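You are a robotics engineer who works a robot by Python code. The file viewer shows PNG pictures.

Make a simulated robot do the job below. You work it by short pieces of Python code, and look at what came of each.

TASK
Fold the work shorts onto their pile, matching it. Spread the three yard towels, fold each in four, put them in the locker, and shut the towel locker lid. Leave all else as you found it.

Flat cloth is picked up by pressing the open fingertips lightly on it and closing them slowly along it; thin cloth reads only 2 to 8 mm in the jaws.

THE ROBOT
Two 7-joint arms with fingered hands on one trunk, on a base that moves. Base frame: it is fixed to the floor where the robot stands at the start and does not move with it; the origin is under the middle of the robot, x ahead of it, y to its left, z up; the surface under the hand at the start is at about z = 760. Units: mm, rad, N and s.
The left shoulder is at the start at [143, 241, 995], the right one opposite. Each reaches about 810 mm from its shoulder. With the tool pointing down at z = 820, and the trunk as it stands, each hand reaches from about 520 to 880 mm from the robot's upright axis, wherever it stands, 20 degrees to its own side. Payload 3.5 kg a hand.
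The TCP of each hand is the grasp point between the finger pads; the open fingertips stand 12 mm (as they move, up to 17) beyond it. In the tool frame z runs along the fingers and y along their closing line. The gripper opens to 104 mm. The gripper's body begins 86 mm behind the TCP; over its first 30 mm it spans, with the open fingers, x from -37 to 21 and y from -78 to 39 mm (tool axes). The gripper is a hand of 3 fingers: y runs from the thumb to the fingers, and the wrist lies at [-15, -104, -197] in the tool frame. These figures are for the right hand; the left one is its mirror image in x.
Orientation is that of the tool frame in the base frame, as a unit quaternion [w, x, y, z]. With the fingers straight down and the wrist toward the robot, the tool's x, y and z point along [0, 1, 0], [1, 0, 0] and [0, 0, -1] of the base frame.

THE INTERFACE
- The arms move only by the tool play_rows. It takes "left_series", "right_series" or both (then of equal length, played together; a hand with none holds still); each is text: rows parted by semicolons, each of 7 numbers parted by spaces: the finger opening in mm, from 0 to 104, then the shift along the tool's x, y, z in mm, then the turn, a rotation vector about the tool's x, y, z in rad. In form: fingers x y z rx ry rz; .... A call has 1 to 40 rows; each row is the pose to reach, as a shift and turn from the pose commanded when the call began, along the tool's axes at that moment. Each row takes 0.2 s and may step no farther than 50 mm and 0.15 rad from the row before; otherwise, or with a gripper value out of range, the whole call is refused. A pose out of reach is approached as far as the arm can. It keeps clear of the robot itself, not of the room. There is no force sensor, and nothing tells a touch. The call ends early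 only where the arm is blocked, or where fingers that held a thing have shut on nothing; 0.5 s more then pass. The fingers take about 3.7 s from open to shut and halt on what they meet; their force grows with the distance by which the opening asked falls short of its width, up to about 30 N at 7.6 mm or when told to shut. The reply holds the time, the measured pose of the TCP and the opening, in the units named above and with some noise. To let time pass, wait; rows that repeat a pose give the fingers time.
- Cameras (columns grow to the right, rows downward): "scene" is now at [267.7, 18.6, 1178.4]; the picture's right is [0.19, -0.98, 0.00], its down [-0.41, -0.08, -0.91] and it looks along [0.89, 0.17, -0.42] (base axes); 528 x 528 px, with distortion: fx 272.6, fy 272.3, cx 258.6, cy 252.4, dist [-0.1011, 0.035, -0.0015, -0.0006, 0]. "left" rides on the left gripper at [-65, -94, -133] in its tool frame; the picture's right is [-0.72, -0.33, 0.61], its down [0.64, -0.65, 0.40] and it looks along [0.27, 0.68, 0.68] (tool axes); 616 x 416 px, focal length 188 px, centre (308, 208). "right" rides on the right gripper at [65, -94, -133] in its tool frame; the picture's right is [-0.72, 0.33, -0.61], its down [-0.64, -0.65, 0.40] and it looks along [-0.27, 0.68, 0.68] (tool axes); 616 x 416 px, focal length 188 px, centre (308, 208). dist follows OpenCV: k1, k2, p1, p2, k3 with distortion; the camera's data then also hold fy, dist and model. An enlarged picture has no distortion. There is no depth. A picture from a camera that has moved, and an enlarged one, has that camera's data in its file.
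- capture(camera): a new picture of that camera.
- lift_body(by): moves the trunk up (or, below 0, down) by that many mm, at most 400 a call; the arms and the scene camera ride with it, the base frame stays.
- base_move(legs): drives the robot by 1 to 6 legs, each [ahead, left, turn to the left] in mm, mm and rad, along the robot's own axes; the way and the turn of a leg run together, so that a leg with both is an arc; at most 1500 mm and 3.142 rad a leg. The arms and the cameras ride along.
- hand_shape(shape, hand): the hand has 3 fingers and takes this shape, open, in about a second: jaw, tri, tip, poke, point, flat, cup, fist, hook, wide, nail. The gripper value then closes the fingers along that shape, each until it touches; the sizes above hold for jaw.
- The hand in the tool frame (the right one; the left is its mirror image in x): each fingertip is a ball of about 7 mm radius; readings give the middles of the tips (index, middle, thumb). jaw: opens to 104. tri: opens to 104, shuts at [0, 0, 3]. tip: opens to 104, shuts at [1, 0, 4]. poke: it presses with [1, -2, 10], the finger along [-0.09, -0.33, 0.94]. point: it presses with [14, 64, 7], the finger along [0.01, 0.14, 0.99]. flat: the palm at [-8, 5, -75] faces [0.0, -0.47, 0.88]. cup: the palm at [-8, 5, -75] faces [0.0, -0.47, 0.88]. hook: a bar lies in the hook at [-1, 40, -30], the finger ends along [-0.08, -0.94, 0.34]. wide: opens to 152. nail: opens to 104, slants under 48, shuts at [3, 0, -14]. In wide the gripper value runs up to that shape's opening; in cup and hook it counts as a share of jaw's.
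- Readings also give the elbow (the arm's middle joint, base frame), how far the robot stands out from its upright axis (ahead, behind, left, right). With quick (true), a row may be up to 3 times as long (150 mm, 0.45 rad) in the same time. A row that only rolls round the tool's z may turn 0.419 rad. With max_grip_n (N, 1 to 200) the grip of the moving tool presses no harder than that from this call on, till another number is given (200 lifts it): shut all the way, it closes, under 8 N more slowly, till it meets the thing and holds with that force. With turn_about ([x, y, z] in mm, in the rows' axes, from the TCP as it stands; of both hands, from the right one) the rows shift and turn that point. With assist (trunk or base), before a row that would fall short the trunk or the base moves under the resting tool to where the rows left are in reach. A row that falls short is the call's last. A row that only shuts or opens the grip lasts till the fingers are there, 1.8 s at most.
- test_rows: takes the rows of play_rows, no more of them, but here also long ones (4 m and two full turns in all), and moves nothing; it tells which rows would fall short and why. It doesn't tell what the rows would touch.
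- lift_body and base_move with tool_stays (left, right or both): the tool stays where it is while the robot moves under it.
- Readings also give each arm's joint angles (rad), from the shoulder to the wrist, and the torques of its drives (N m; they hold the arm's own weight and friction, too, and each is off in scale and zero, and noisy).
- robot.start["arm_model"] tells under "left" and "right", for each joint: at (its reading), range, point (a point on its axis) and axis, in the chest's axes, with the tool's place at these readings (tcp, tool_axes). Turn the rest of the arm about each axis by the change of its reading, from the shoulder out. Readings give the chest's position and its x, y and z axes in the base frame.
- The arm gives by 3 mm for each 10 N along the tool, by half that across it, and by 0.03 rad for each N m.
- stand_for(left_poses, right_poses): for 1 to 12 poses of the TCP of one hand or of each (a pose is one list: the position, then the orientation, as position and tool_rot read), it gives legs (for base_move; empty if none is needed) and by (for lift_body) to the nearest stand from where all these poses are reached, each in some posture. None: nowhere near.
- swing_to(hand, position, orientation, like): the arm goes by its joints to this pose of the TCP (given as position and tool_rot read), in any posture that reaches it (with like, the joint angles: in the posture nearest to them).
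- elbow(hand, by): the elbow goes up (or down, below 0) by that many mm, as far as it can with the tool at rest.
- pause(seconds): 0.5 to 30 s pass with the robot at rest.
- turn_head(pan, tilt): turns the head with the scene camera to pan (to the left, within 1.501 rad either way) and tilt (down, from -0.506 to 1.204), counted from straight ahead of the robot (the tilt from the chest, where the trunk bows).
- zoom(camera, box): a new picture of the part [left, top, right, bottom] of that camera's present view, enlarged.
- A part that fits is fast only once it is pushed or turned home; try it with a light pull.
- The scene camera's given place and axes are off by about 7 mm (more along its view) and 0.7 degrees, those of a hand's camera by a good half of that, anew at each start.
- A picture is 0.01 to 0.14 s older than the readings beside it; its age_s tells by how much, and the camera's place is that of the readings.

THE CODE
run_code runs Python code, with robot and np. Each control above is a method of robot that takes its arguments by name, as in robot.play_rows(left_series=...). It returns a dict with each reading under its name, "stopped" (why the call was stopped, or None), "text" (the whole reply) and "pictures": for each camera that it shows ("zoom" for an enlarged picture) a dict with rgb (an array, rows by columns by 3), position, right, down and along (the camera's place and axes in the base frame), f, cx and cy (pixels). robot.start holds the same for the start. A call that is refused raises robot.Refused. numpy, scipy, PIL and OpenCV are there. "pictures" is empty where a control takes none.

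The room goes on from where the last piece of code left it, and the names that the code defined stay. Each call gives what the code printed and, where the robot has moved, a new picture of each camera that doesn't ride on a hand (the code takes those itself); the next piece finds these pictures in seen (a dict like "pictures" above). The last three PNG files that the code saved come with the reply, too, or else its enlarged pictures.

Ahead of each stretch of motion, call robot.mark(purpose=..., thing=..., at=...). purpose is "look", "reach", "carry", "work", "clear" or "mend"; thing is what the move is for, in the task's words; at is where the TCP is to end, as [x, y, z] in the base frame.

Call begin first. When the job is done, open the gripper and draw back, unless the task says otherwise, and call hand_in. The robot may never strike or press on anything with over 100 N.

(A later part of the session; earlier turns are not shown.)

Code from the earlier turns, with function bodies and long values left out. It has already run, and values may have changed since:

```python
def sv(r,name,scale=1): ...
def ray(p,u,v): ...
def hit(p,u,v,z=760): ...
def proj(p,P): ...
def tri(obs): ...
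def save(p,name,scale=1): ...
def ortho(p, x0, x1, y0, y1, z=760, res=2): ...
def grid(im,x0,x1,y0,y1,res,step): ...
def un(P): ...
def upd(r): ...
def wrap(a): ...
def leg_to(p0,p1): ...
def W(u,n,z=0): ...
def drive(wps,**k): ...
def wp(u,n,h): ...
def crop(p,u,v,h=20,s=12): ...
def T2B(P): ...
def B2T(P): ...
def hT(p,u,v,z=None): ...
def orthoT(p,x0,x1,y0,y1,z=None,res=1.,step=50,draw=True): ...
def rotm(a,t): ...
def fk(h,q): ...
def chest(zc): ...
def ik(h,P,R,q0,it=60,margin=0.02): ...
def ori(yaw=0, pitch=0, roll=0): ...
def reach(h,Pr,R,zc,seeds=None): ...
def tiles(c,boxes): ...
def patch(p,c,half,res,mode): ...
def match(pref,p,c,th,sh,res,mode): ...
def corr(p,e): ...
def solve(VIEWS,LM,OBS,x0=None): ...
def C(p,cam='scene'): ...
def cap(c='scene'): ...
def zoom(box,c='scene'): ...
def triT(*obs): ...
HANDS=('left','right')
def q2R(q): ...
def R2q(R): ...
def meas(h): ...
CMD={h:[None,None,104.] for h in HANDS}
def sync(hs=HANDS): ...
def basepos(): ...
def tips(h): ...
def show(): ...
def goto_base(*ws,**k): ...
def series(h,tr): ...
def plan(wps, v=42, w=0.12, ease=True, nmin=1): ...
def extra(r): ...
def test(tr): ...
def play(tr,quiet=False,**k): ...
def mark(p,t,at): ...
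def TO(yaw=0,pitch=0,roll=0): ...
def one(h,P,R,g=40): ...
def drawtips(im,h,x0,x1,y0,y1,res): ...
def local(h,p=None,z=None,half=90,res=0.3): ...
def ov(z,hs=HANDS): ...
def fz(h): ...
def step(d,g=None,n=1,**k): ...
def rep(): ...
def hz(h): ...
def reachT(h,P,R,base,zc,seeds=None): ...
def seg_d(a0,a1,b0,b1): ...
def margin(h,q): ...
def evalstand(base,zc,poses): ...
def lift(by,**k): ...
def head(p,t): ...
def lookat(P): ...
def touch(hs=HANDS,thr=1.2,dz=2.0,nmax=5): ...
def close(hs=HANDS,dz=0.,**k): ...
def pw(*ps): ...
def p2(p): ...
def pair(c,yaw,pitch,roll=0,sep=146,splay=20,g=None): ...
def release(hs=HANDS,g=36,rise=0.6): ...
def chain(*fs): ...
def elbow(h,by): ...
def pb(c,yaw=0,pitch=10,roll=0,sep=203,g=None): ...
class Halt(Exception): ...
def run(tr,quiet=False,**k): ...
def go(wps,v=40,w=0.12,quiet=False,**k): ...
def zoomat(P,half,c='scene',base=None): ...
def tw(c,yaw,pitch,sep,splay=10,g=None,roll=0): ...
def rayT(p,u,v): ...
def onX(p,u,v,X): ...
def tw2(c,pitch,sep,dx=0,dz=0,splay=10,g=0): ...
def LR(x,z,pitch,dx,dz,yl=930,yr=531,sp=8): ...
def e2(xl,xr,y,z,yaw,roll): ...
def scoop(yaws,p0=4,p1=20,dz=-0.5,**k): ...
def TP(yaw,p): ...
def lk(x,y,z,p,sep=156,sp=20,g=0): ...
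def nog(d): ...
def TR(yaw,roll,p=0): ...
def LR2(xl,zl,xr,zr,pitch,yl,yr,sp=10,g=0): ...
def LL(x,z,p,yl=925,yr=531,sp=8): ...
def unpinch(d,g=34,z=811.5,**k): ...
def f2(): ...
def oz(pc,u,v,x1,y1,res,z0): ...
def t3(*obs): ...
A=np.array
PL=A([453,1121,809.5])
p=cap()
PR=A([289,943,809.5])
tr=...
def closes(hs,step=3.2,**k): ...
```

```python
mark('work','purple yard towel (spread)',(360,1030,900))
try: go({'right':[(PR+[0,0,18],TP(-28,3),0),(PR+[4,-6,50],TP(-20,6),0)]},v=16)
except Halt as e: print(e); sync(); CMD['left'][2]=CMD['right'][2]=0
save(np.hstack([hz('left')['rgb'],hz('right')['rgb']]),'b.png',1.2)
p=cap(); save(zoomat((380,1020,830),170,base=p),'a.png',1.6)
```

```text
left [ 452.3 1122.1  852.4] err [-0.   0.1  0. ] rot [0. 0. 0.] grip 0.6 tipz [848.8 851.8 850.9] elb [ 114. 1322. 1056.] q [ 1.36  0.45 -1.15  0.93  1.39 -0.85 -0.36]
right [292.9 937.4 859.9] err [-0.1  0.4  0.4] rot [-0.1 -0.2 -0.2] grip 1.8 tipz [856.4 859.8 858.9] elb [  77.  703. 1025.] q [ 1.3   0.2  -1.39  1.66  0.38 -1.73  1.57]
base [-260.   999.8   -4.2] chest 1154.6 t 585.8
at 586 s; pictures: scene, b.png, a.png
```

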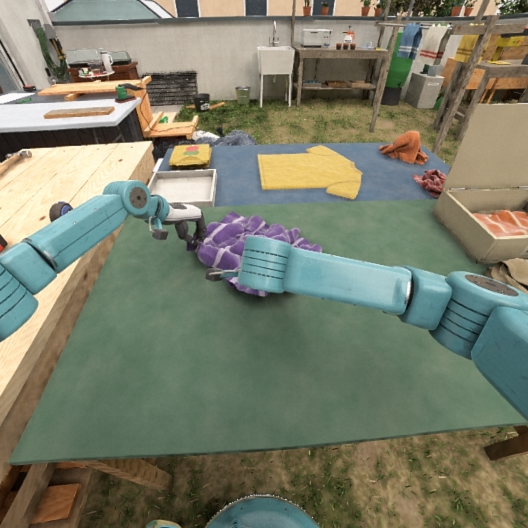

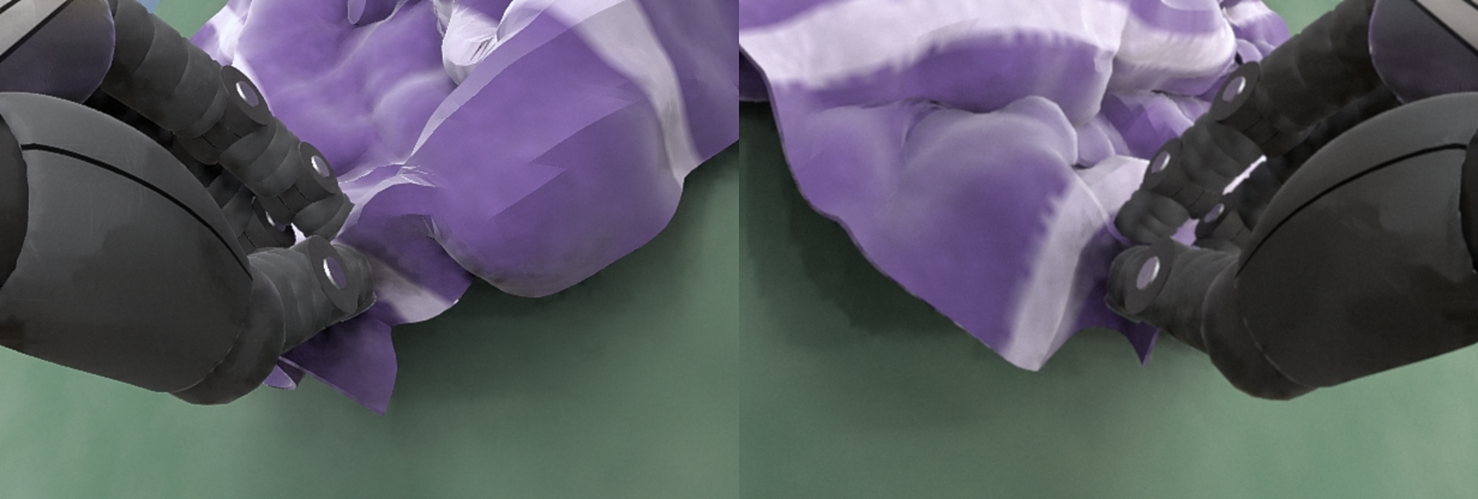

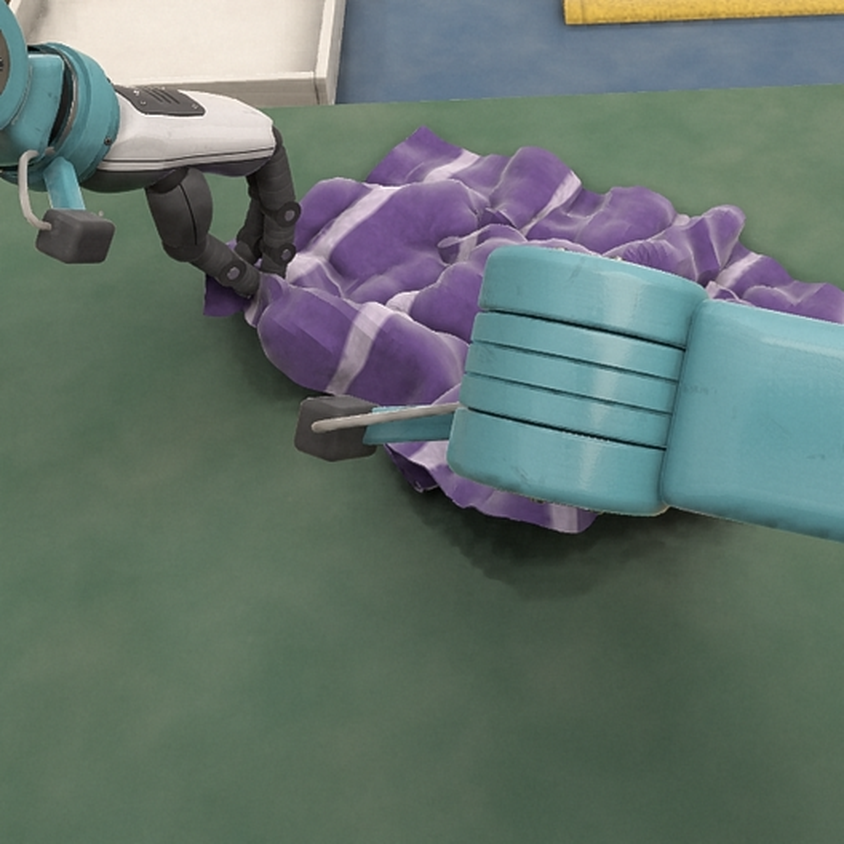

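```python
mark('work','purple yard towel (spread)',(389,960,1115))
try: go({'left':[((440,1124,930),TP(-38,10),0),((422,1124,1020),TP(-28,20),0),((402,1122,1115),TP(-18,30),0)],
    'right':[((325,900,935),TP(-8,11),0),((358,845,1022),TP(3,20),0),((378,797,1115),TP(10,30),0)]},v=24)
except Halt as e: print(e); sync(); CMD['left'][2]=CMD['right'][2]=0
p=cap(); save(p,'a.png',2)
save(np.hstack([cap('left')['rgb'],cap('right')['rgb']]),'c.png',1.3)
```

```text
left [ 402.1 1121.7 1114.6] err [ 0.1 -0.3 -0.4] rot [-0.2 -0.2 -0. ] grip 0.6 tipz [1115.9 1114.2 1113.7] elb [  87. 1409. 1118.] q [ 1.54  0.77 -1.02  1.85  0.72 -1.13  0.8 ]
right [ 377.9  797.2 1115.2] err [-0.1  0.2  0.2] rot [ 0.2  0.1 -0.1] grip 1.8 tipz [1116.3 1116.5 1113. ] elb [  28.  548. 1134.] q [ 1.62  0.76 -1.13  1.84  0.73 -1.11  0.87]
base [-260.   999.8   -4.2] chest 1154.0 t 589.2
at 590 s; pictures: scene, a.png, c.png
```

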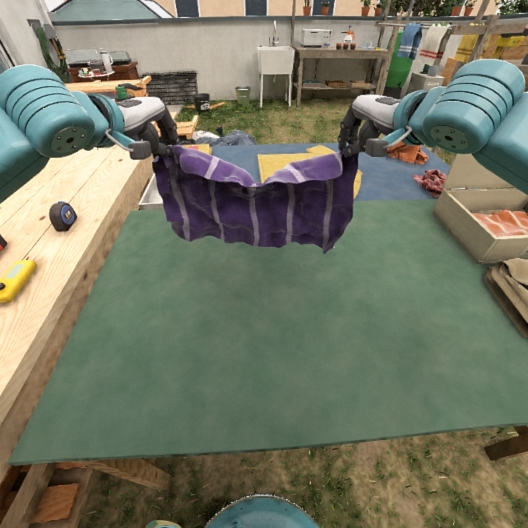

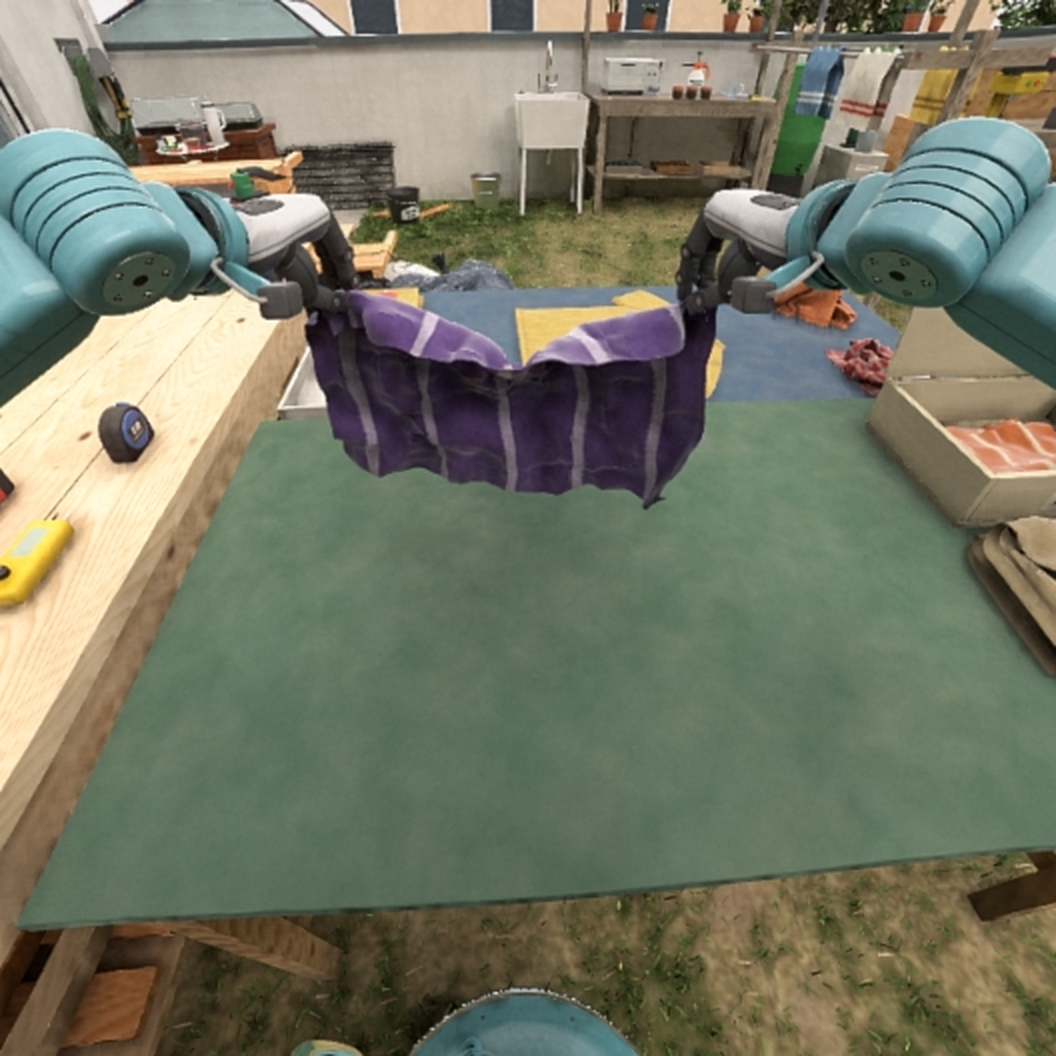

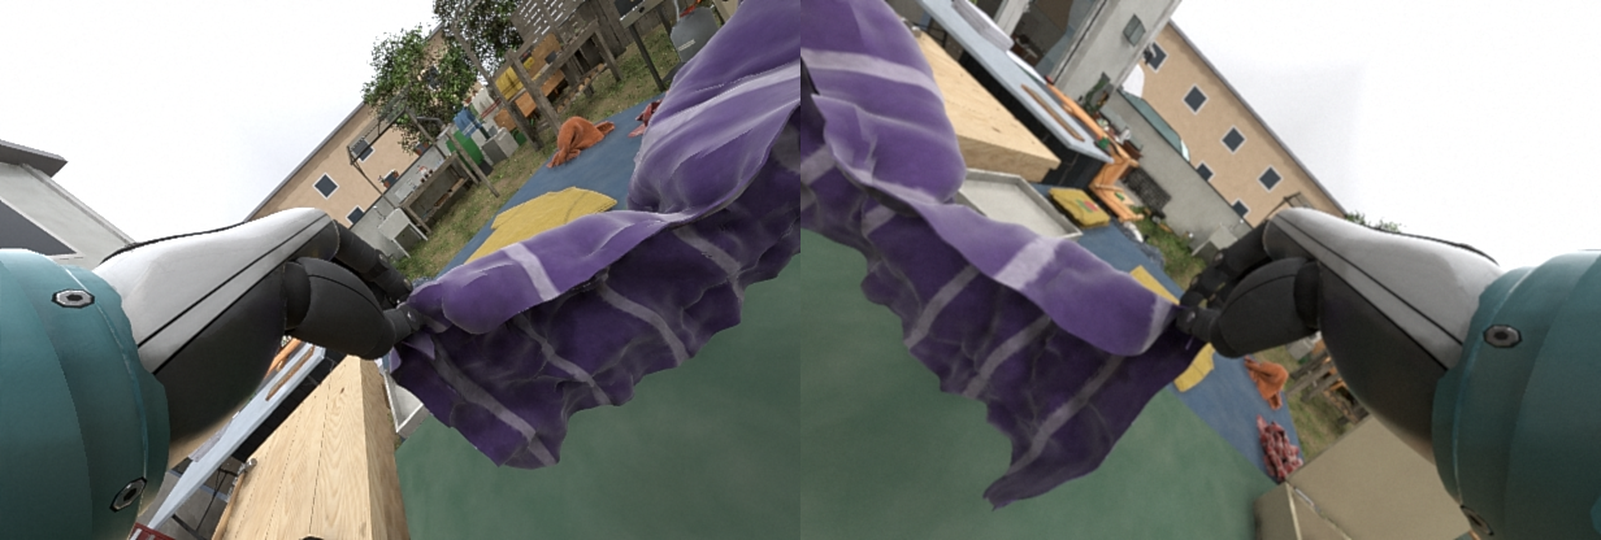

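```python
l=cap('left'); r=cap('right')
zs=zoom([140,130,380,270]); save(zs,'a.png',2)
zr=zoom([100,270,290,410],'right'); save(zr,'b.png',1.6)
zl=zoom([290,240,470,380],'left'); save(zl,'c.png',1.6)
print('R corner',t3((p,646,508,2),(r,984-801,494,1.3)), t3((p,664,500,2),(r,996-801,508,1.3)))
print('mid',t3((p,512,490,2),(l,684,362,1.3),(r,913-801,345,1.3)))
print('s4',t3((p,577,486,2),(r,970-801,396,1.3)))
print('s2',t3((p,446,477,2),(l,604,402,1.3)))
print('s1',t3((p,376,473,2),(l,548,463,1.3)))
print('top s2',t3((p,414,355,2),(l,550,297,1.3)))
print('top s4',t3((p,603,362,2),(r,1008-801,284,1.3)))
print('top mid',t3((p,512,372,2),(l,680,219,1.3),(r,890-801,196,1.3)))
```

```text
R corner (array([355.8, 811.3, 875.8]), array([ 0.1,  0.1, -0.1, -0.3])) (array([342.7, 798.4, 899.8]), array([-0.2, -0.1,  0.1,  0.4]))
mid (array([417.2, 964.1, 859.9]), array([-0.2,  0.1, -1.4, -1.2, -1.4,  0.9]))
s4 (array([407.1, 884.7, 870.5]), array([-0.1, -0.1, -0. ,  0.4]))
s2 (array([ 438.5, 1045.3,  868.4]), array([-0.1,  0.1, -0. , -0.3]))
s1 (array([ 428.6, 1130.1,  888.2]), array([-0.9,  0.4,  0.5, -1.9]))
top s2 (array([ 364.2, 1052.2, 1076.3]), array([ 0.1, -0.3,  0.3,  0.7]))
top s4 (array([ 334.3,  886.1, 1076.8]), array([ 0.1,  0.3,  0.3, -0.7]))
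top mid (array([ 352. ,  968.7, 1058. ]), array([-2. ,  1.5,  5.6, -3.1,  8.3, -0.1]))
at 591 s; pictures: a.png, b.png, c.png
```

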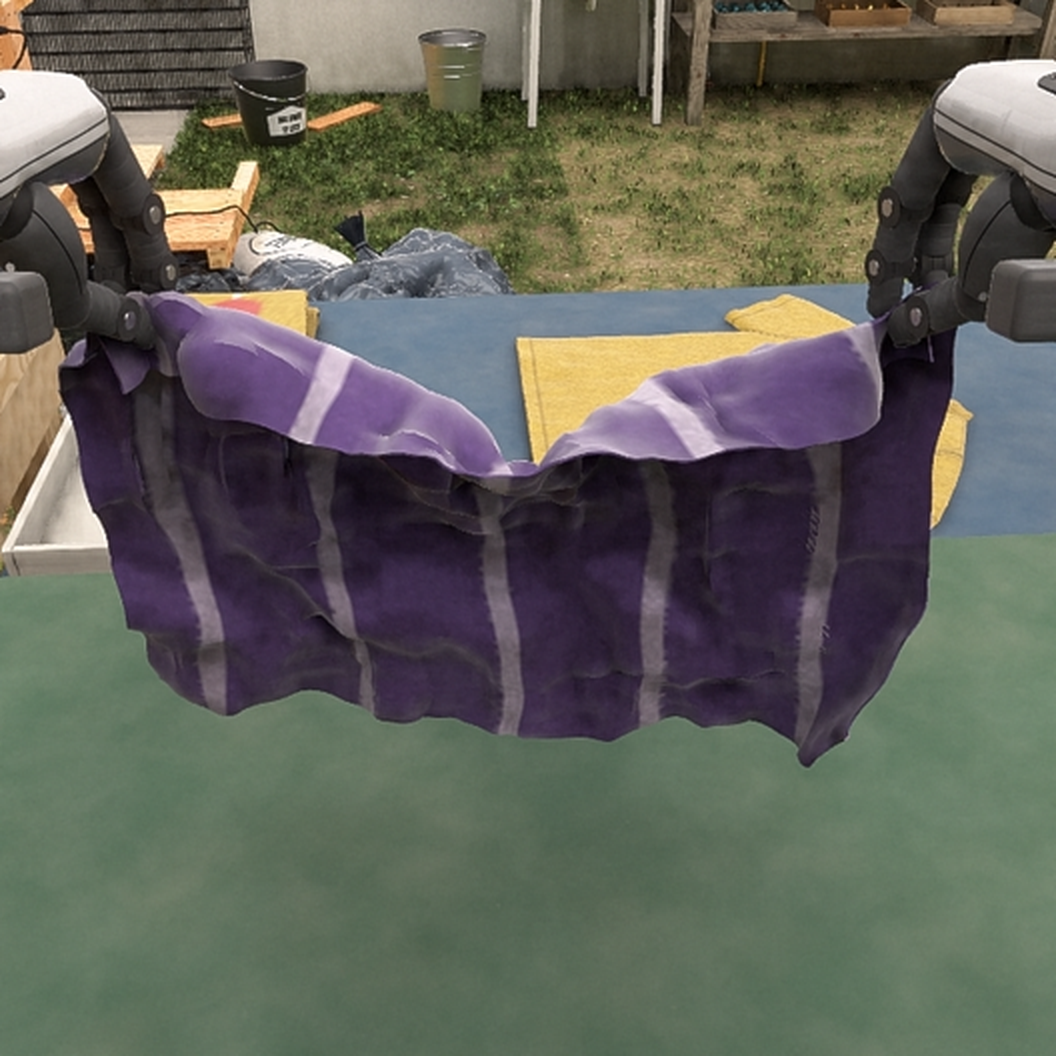

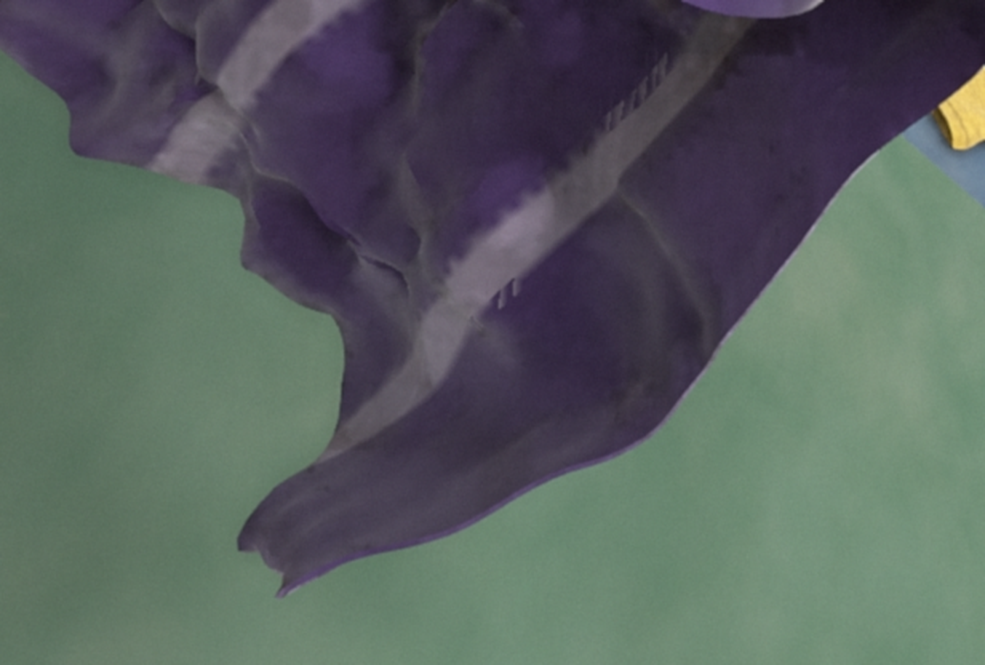

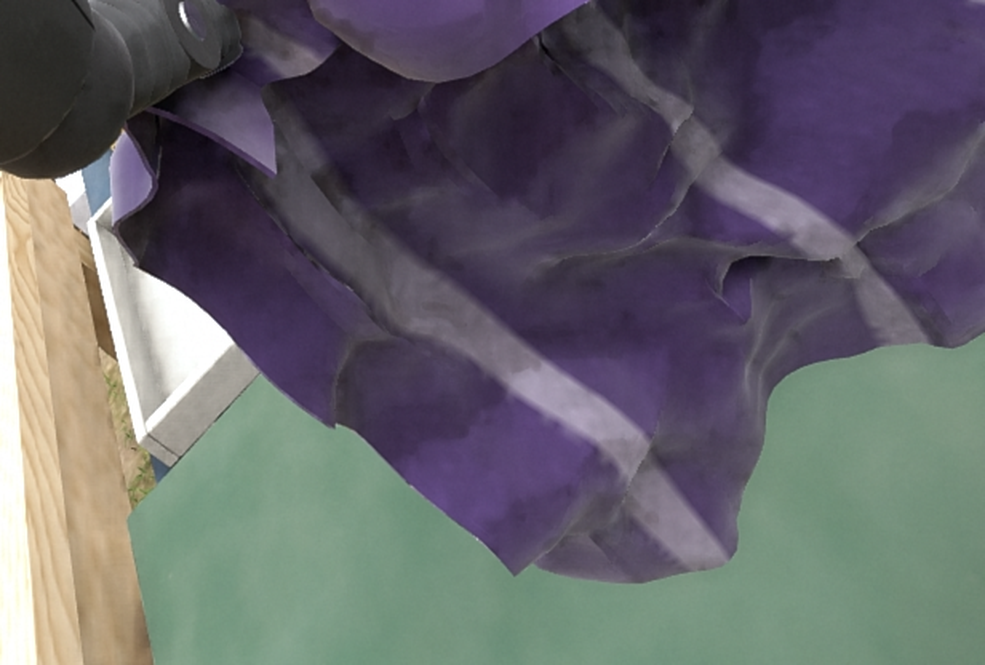

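```python
mark('carry','purple yard towel (to the free table)',(272,740,1118))
try: go({'left':[((403,1137,1118),TP(-18,32),0)],'right':[((377,780,1118),TP(10,32),0)]},v=10,quiet=True)
except Halt as e: print(e); sync()
goto_base((-380,760,0))
for h in HANDS: CMD[h][2]=0
show()
p=cap(); l=cap('left'); r=cap('right')
zs=zoom([130,130,400,280]); save(zs,'a.png',2)
save(np.hstack([l['rgb'],r['rgb']]),'c.png',1.3)
```

```text
[[-111.09 -244.09    0.07]]
[1699.2, 738.2, -2.011] want [1697.068  739.123   -2.012]
left [ 271.4  945.5 1118. ] err [0. 0. 0.] rot [0. 0. 0.] grip 0.6 tipz [1119.7 1117.6 1117. ] elb [ -73. 1205. 1115.] q [ 1.52  0.82 -1.    1.87  0.72 -1.08  0.78]
right [ 270.7  587.  1117.7] err [0. 0. 0.] rot [0. 0. 0.] grip 1.8 tipz [1119.2 1119.2 1115.4] elb [ -72.  317. 1130.] q [ 1.6   0.82 -1.11  1.87  0.72 -1.05  0.86]
base [-380.1  762.3    0.1] chest 1154.1 t 594.8
at 595 s; pictures: scene, a.png, c.png
```

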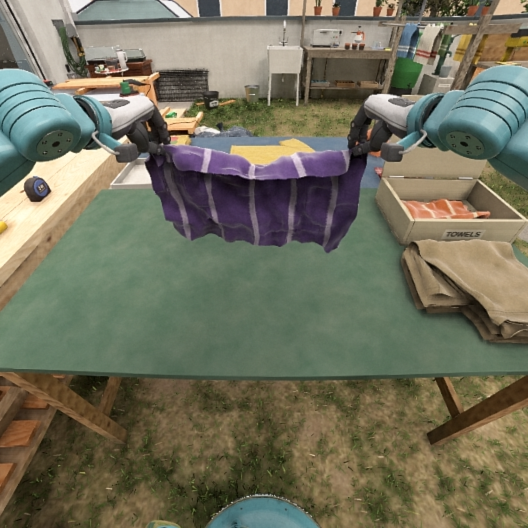

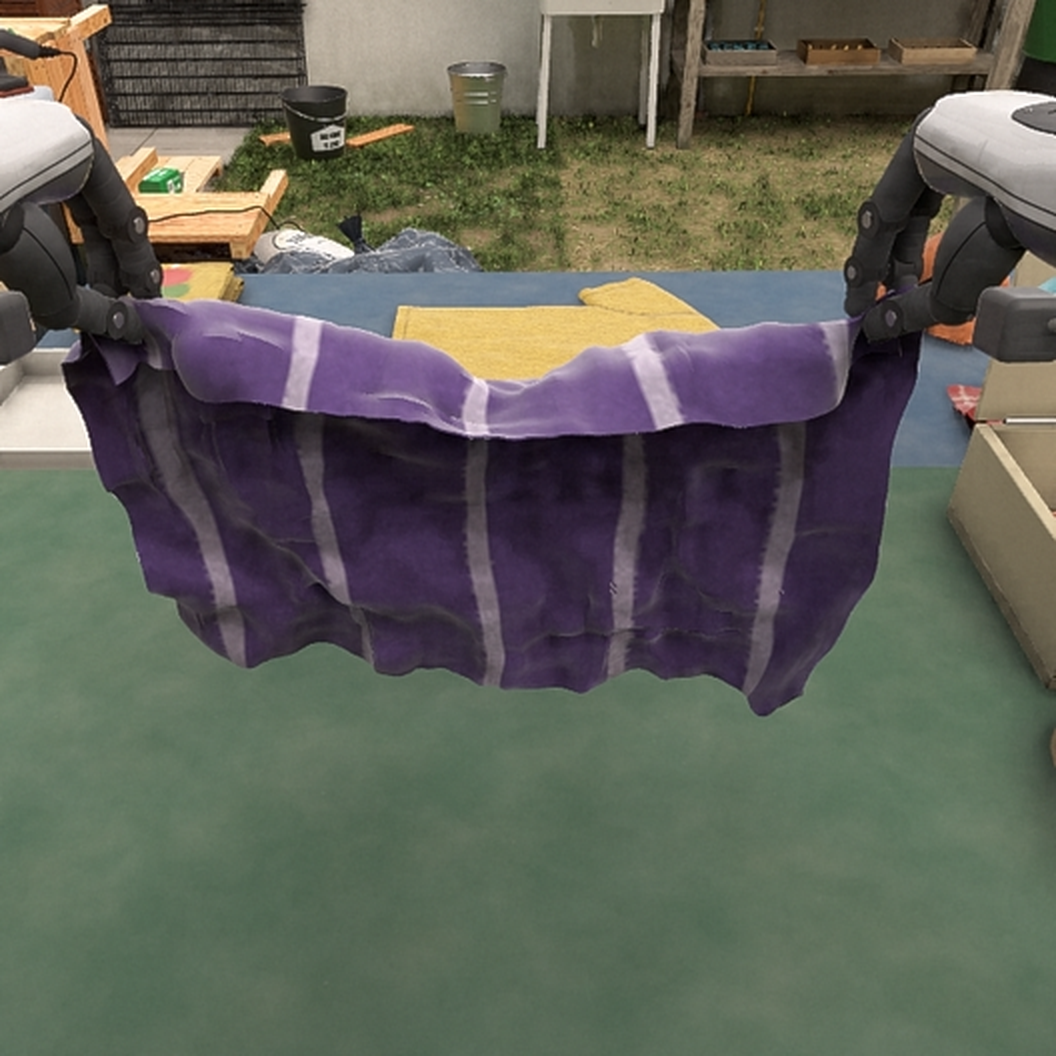

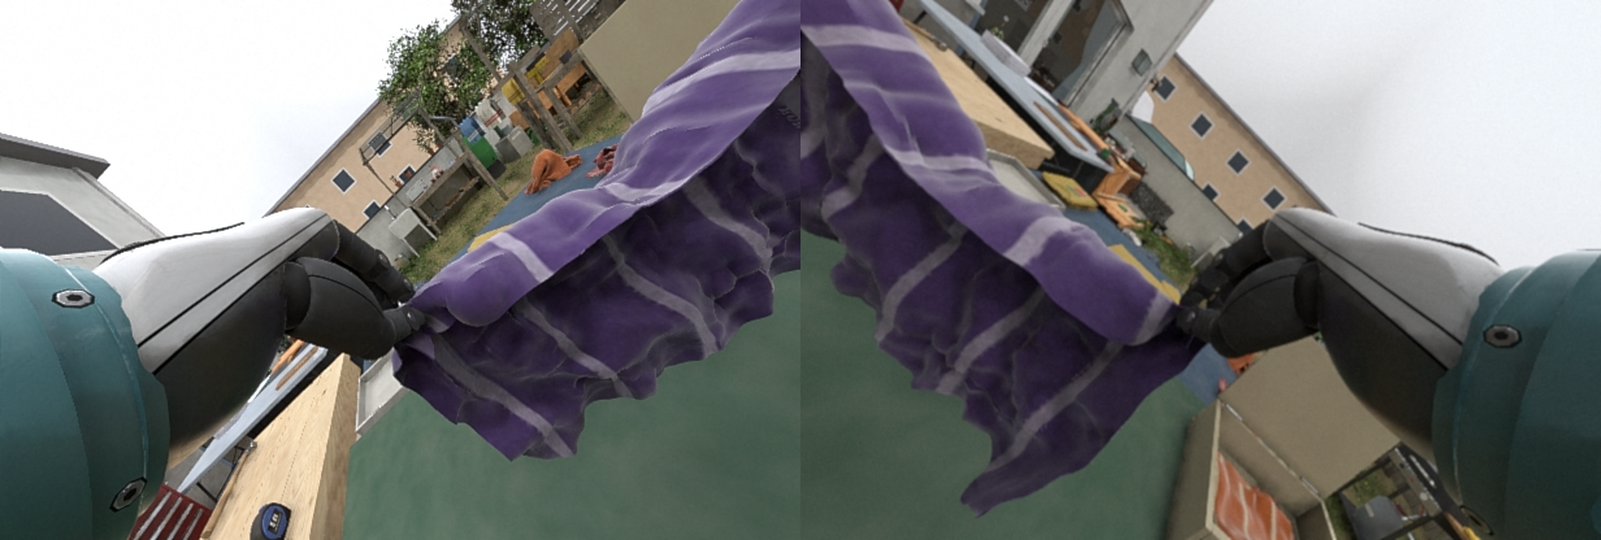

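```python
zr=zoom([90,270,290,410],'right'); save(zr,'b.png',1.6)
zc=zoom([300,205,370,265]); save(zc,'a.png',1.5)
print('low',t3((zs,760,715,2),(r,962-801,500,1.3)),'tip', t3((zs,803,697,2),(r,980-801,517,1.3)))
print('s5',t3((zs,752,692,2),(r,997-801,460,1.3)))
print('mid',t3((zs,492,686,2),(l,712,352,1.3),(r,884-801,343,1.3)))
print('s4',t3((zs,616,675,2),(r,945-801,392,1.3)))
print('s1',t3((zs,240,665,2),(l,568,457,1.3)))
print('Lc',t3((zs,148,595,2),(l,512,461,1.3)))
print('side',t3((zs,877,575,2),(r,1087-801,466,1.3)))
```

```text
low (array([242.7, 610.4, 884.7]), array([-0.4, -0.2,  0. ,  0.6])) tip (array([230.6, 592.4, 910.4]), array([-0.7, -0.3,  0.1,  1.2]))
s5 (array([276.9, 610.5, 875.3]), array([-2.6, -1.7, -0.1,  3.9]))
mid (array([291.6, 770.8, 867.7]), array([ 1.3, -1.3,  0.3,  1.7, -0.6,  0.1]))
s4 (array([287.9, 693.7, 878.9]), array([-0.7, -0.7, -0.3,  1.2]))
s1 (array([308.4, 939.1, 870.4]), array([ 0.2, -0.1, -0. ,  0.3]))
Lc (array([289.2, 976.2, 942.8]), array([ 1.5, -0.6, -0.4,  1.8]))
side (array([251.9, 561.5, 980.9]), array([-1.1, -0.4,  0.4,  1.4]))
at 596 s; pictures: b.png, a.png
```

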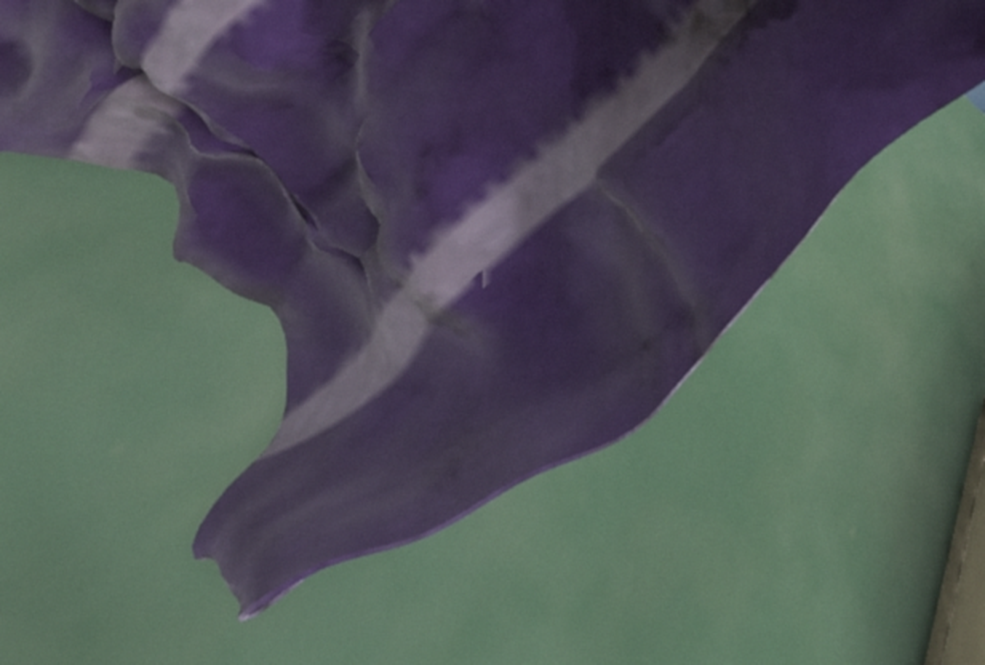

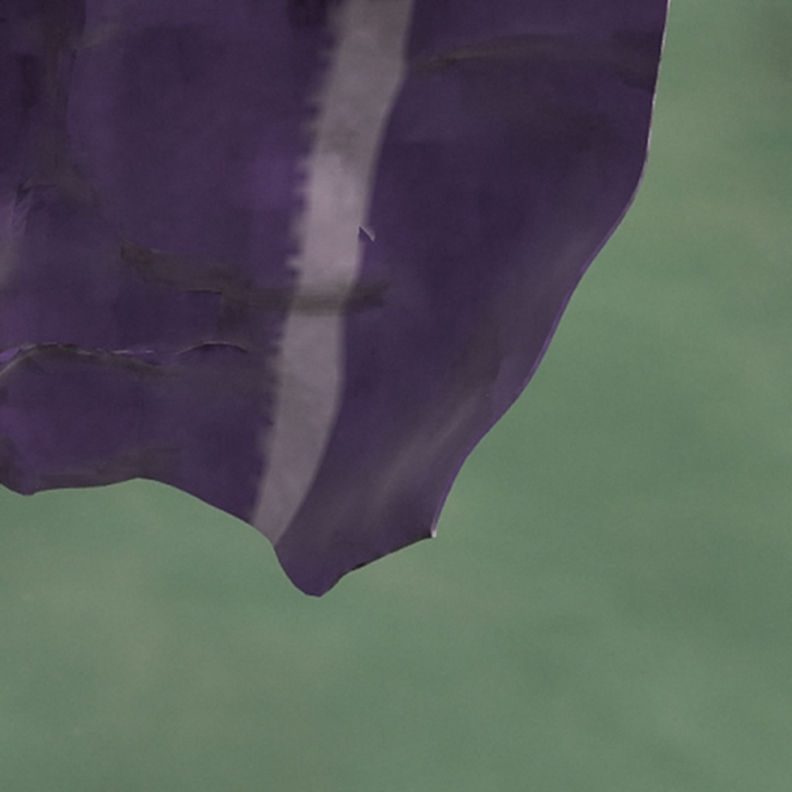

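```python
def PP(x,y,z,p,sep=360,yl=-12,yr=12): return {'left':((x,y+sep/2,z),TP(yl,p),0),'right':((x,y-sep/2,z),TP(yr,p),0)}
mark('work','purple yard towel (lay it spread)',(100,778,817))
tr=chain(lambda:plan(pw(PP(345,705,1105,34),PP(395,668,1078,36)),v=28),
         lambda:plan(pw(PP(372,685,1048,33),PP(308,738,1012,28),PP(250,772,972,24)),v=20))
try: run(tr)
except Halt as e: print(e); sync(); CMD['left'][2]=CMD['right'][2]=0
p=cap(); l=cap('left'); r=cap('right')
zs=zoomat((320,770,860),230,base=p); save(zs,'a.png',2)
save(np.hstack([l['rgb'],r['rgb']]),'c.png',1.3)
```

```text
left [249.5 952.1 971.6] err [-0.5  0.1 -0.4] rot [-0.   0.  -0.1] grip 0.6 tipz [971.7 971.1 970.9] elb [ -98. 1213. 1061.] q [ 1.26  0.86 -1.08  1.92  0.53 -1.01  0.91]
right [250.4 591.8 972.4] err [ 0.4 -0.2  0.4] rot [ 0.  -0.1 -0.1] grip 1.8 tipz [972.4 973.4 970.5] elb [ -84.  319. 1068.] q [ 1.32  0.81 -1.17  1.92  0.5  -1.04  0.99]
base [-380.3  761.9    0.1] chest 1153.7 t 600.8
at 601 s; pictures: scene, a.png, c.png
```

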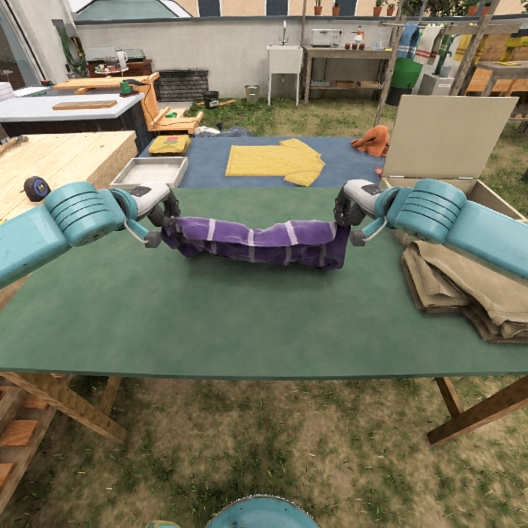

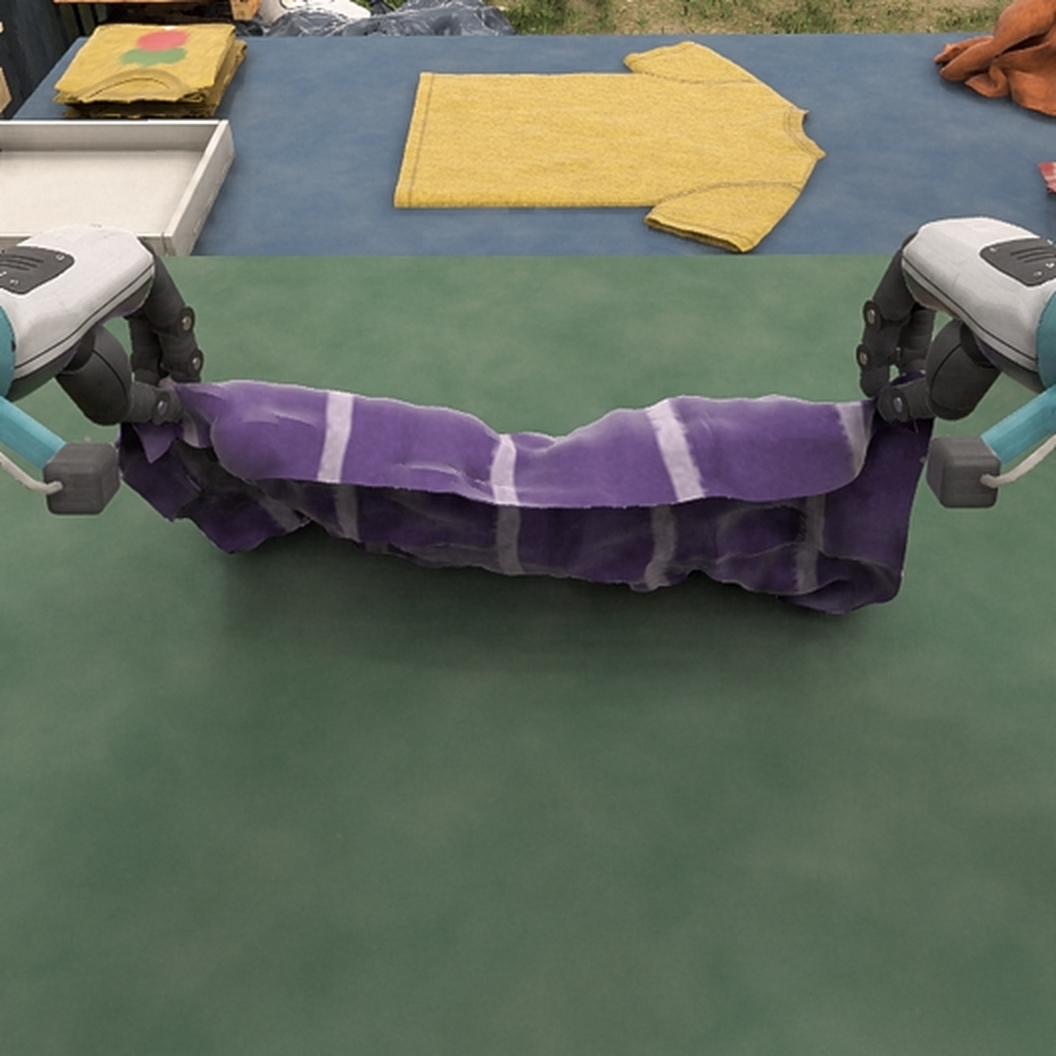

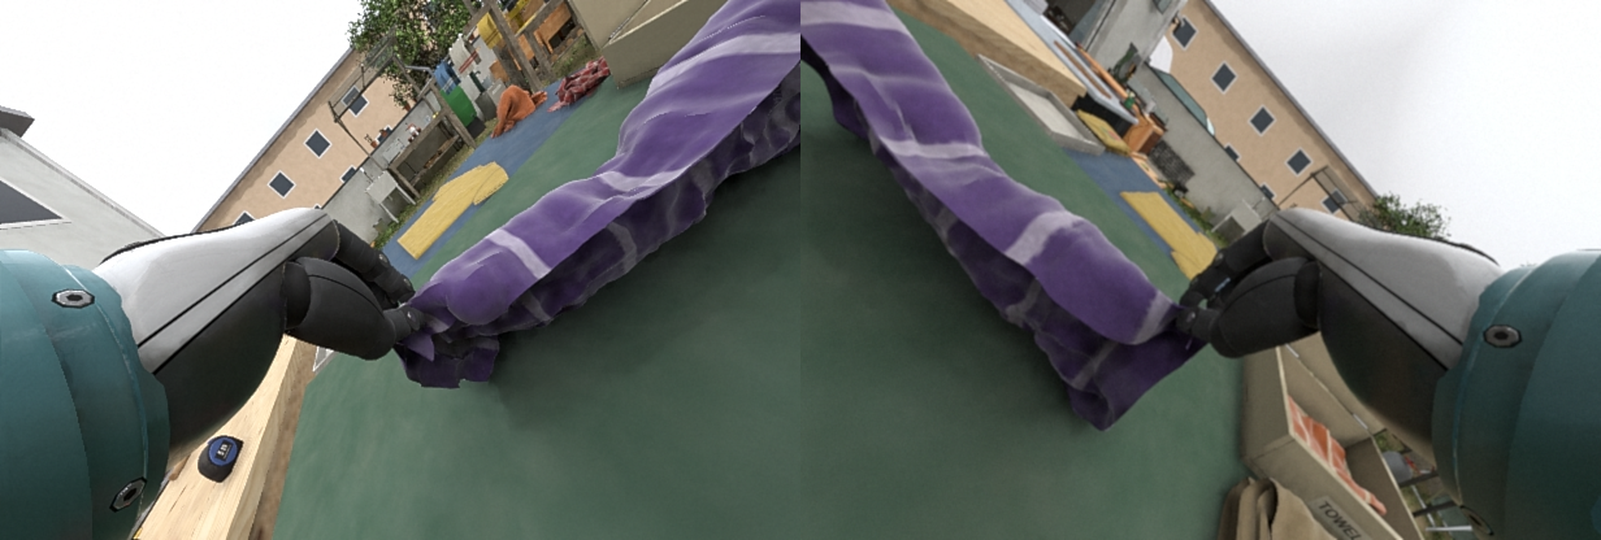

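```python
save(zoom([170,250,310,350],'right'),'a.png',1.6); save(zoom([300,235,360,285]),'b.png',1.5); save(zoom([285,235,405,315],'left'),'c.png',1.6)
```

```text
at 601 s; pictures: a.png, b.png, c.png
```

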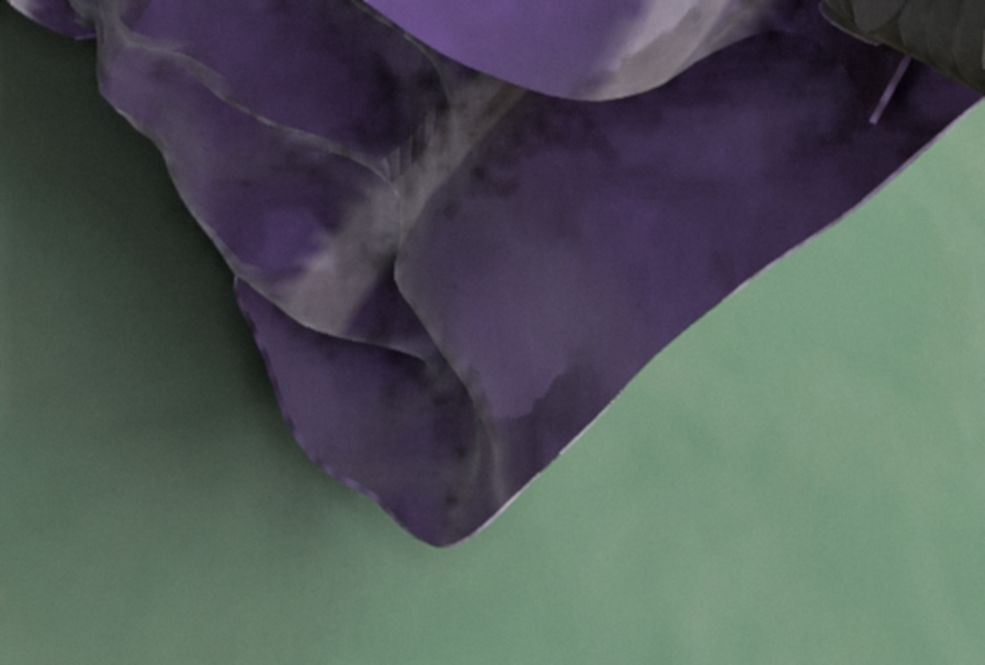

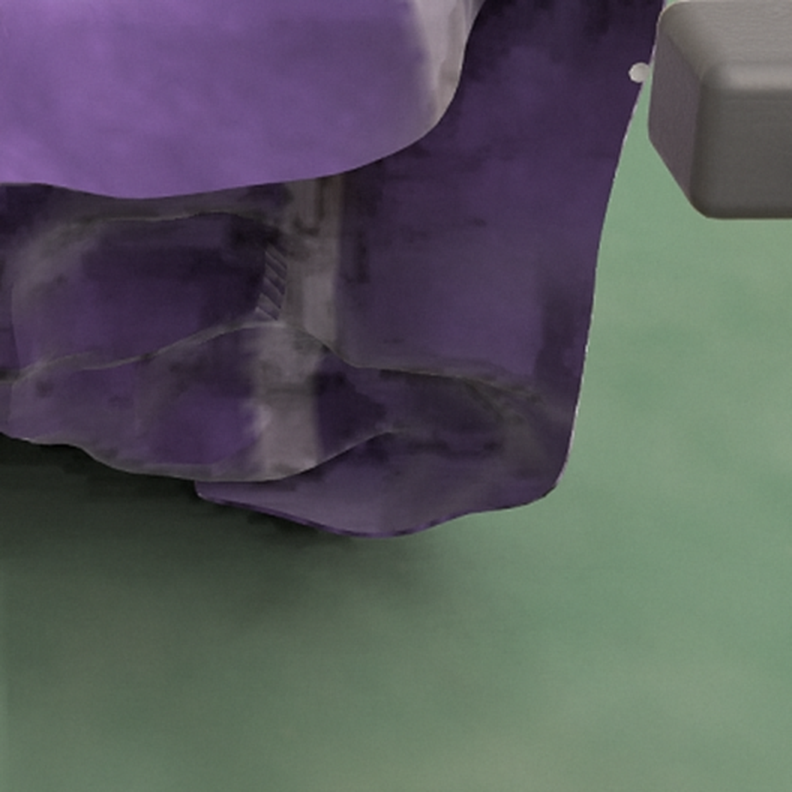

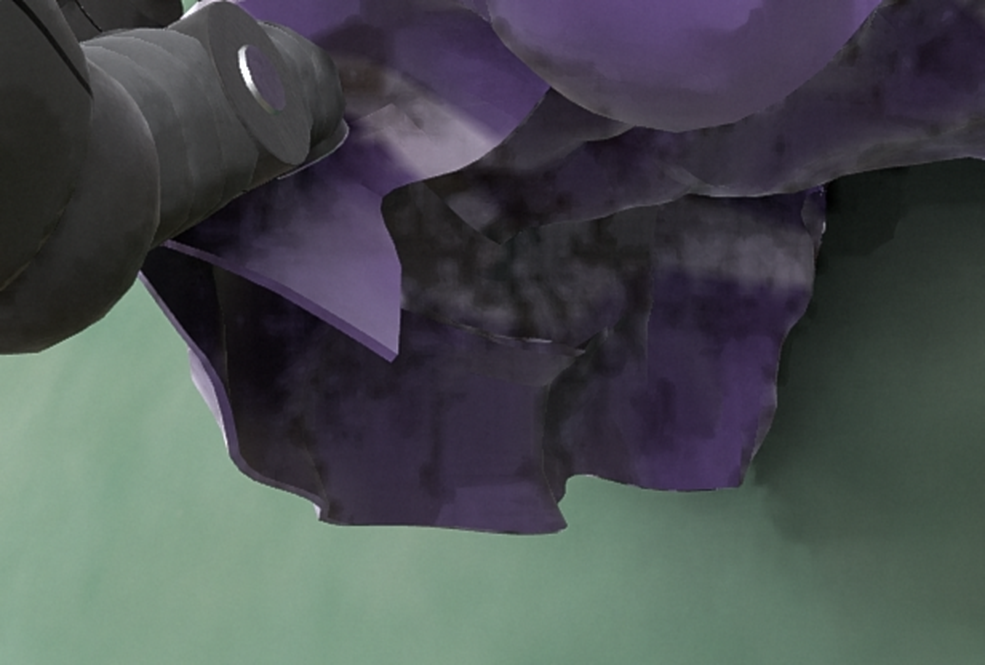

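```python
try: go(pw(PP(205,775,925,18,362),PP(150,777,868,11,364),PP(102,777,818,5,366)),v=20)
except Halt as e: print(e); sync(); CMD['left'][2]=CMD['right'][2]=0
p=cap(); l=cap('left'); r=cap('right')
zs=zoomat((230,770,810),240,base=p); save(zs,'a.png',2)
save(np.hstack([l['rgb'],r['rgb']]),'c.png',1.3)
save(orthoT(zs,30,430,500,1050,z=806,res=0.55),'b.png')
```

```text
left [101.3 960.1 818.4] err [-0.7  0.1  0.4] rot [-0.2  0.  -0.2] grip 0.6 tipz [814.8 817.7 819.1] elb [-157. 1240. 1028.] q [ 0.97  1.   -1.22  2.19  0.44 -1.12  1.07]
right [102.6 594.  819.5] err [ 0.6 -0.   1.5] rot [ 0.1 -0.  -0.2] grip 1.8 tipz [815.8 819.3 818.6] elb [-131.  300. 1024.] q [ 1.05  0.9  -1.31  2.18  0.4  -1.2   1.15]
base [-380.3  761.9    0.1] chest 1154.5 t 604.0
at 604 s; pictures: scene, a.png, c.png, b.png
```

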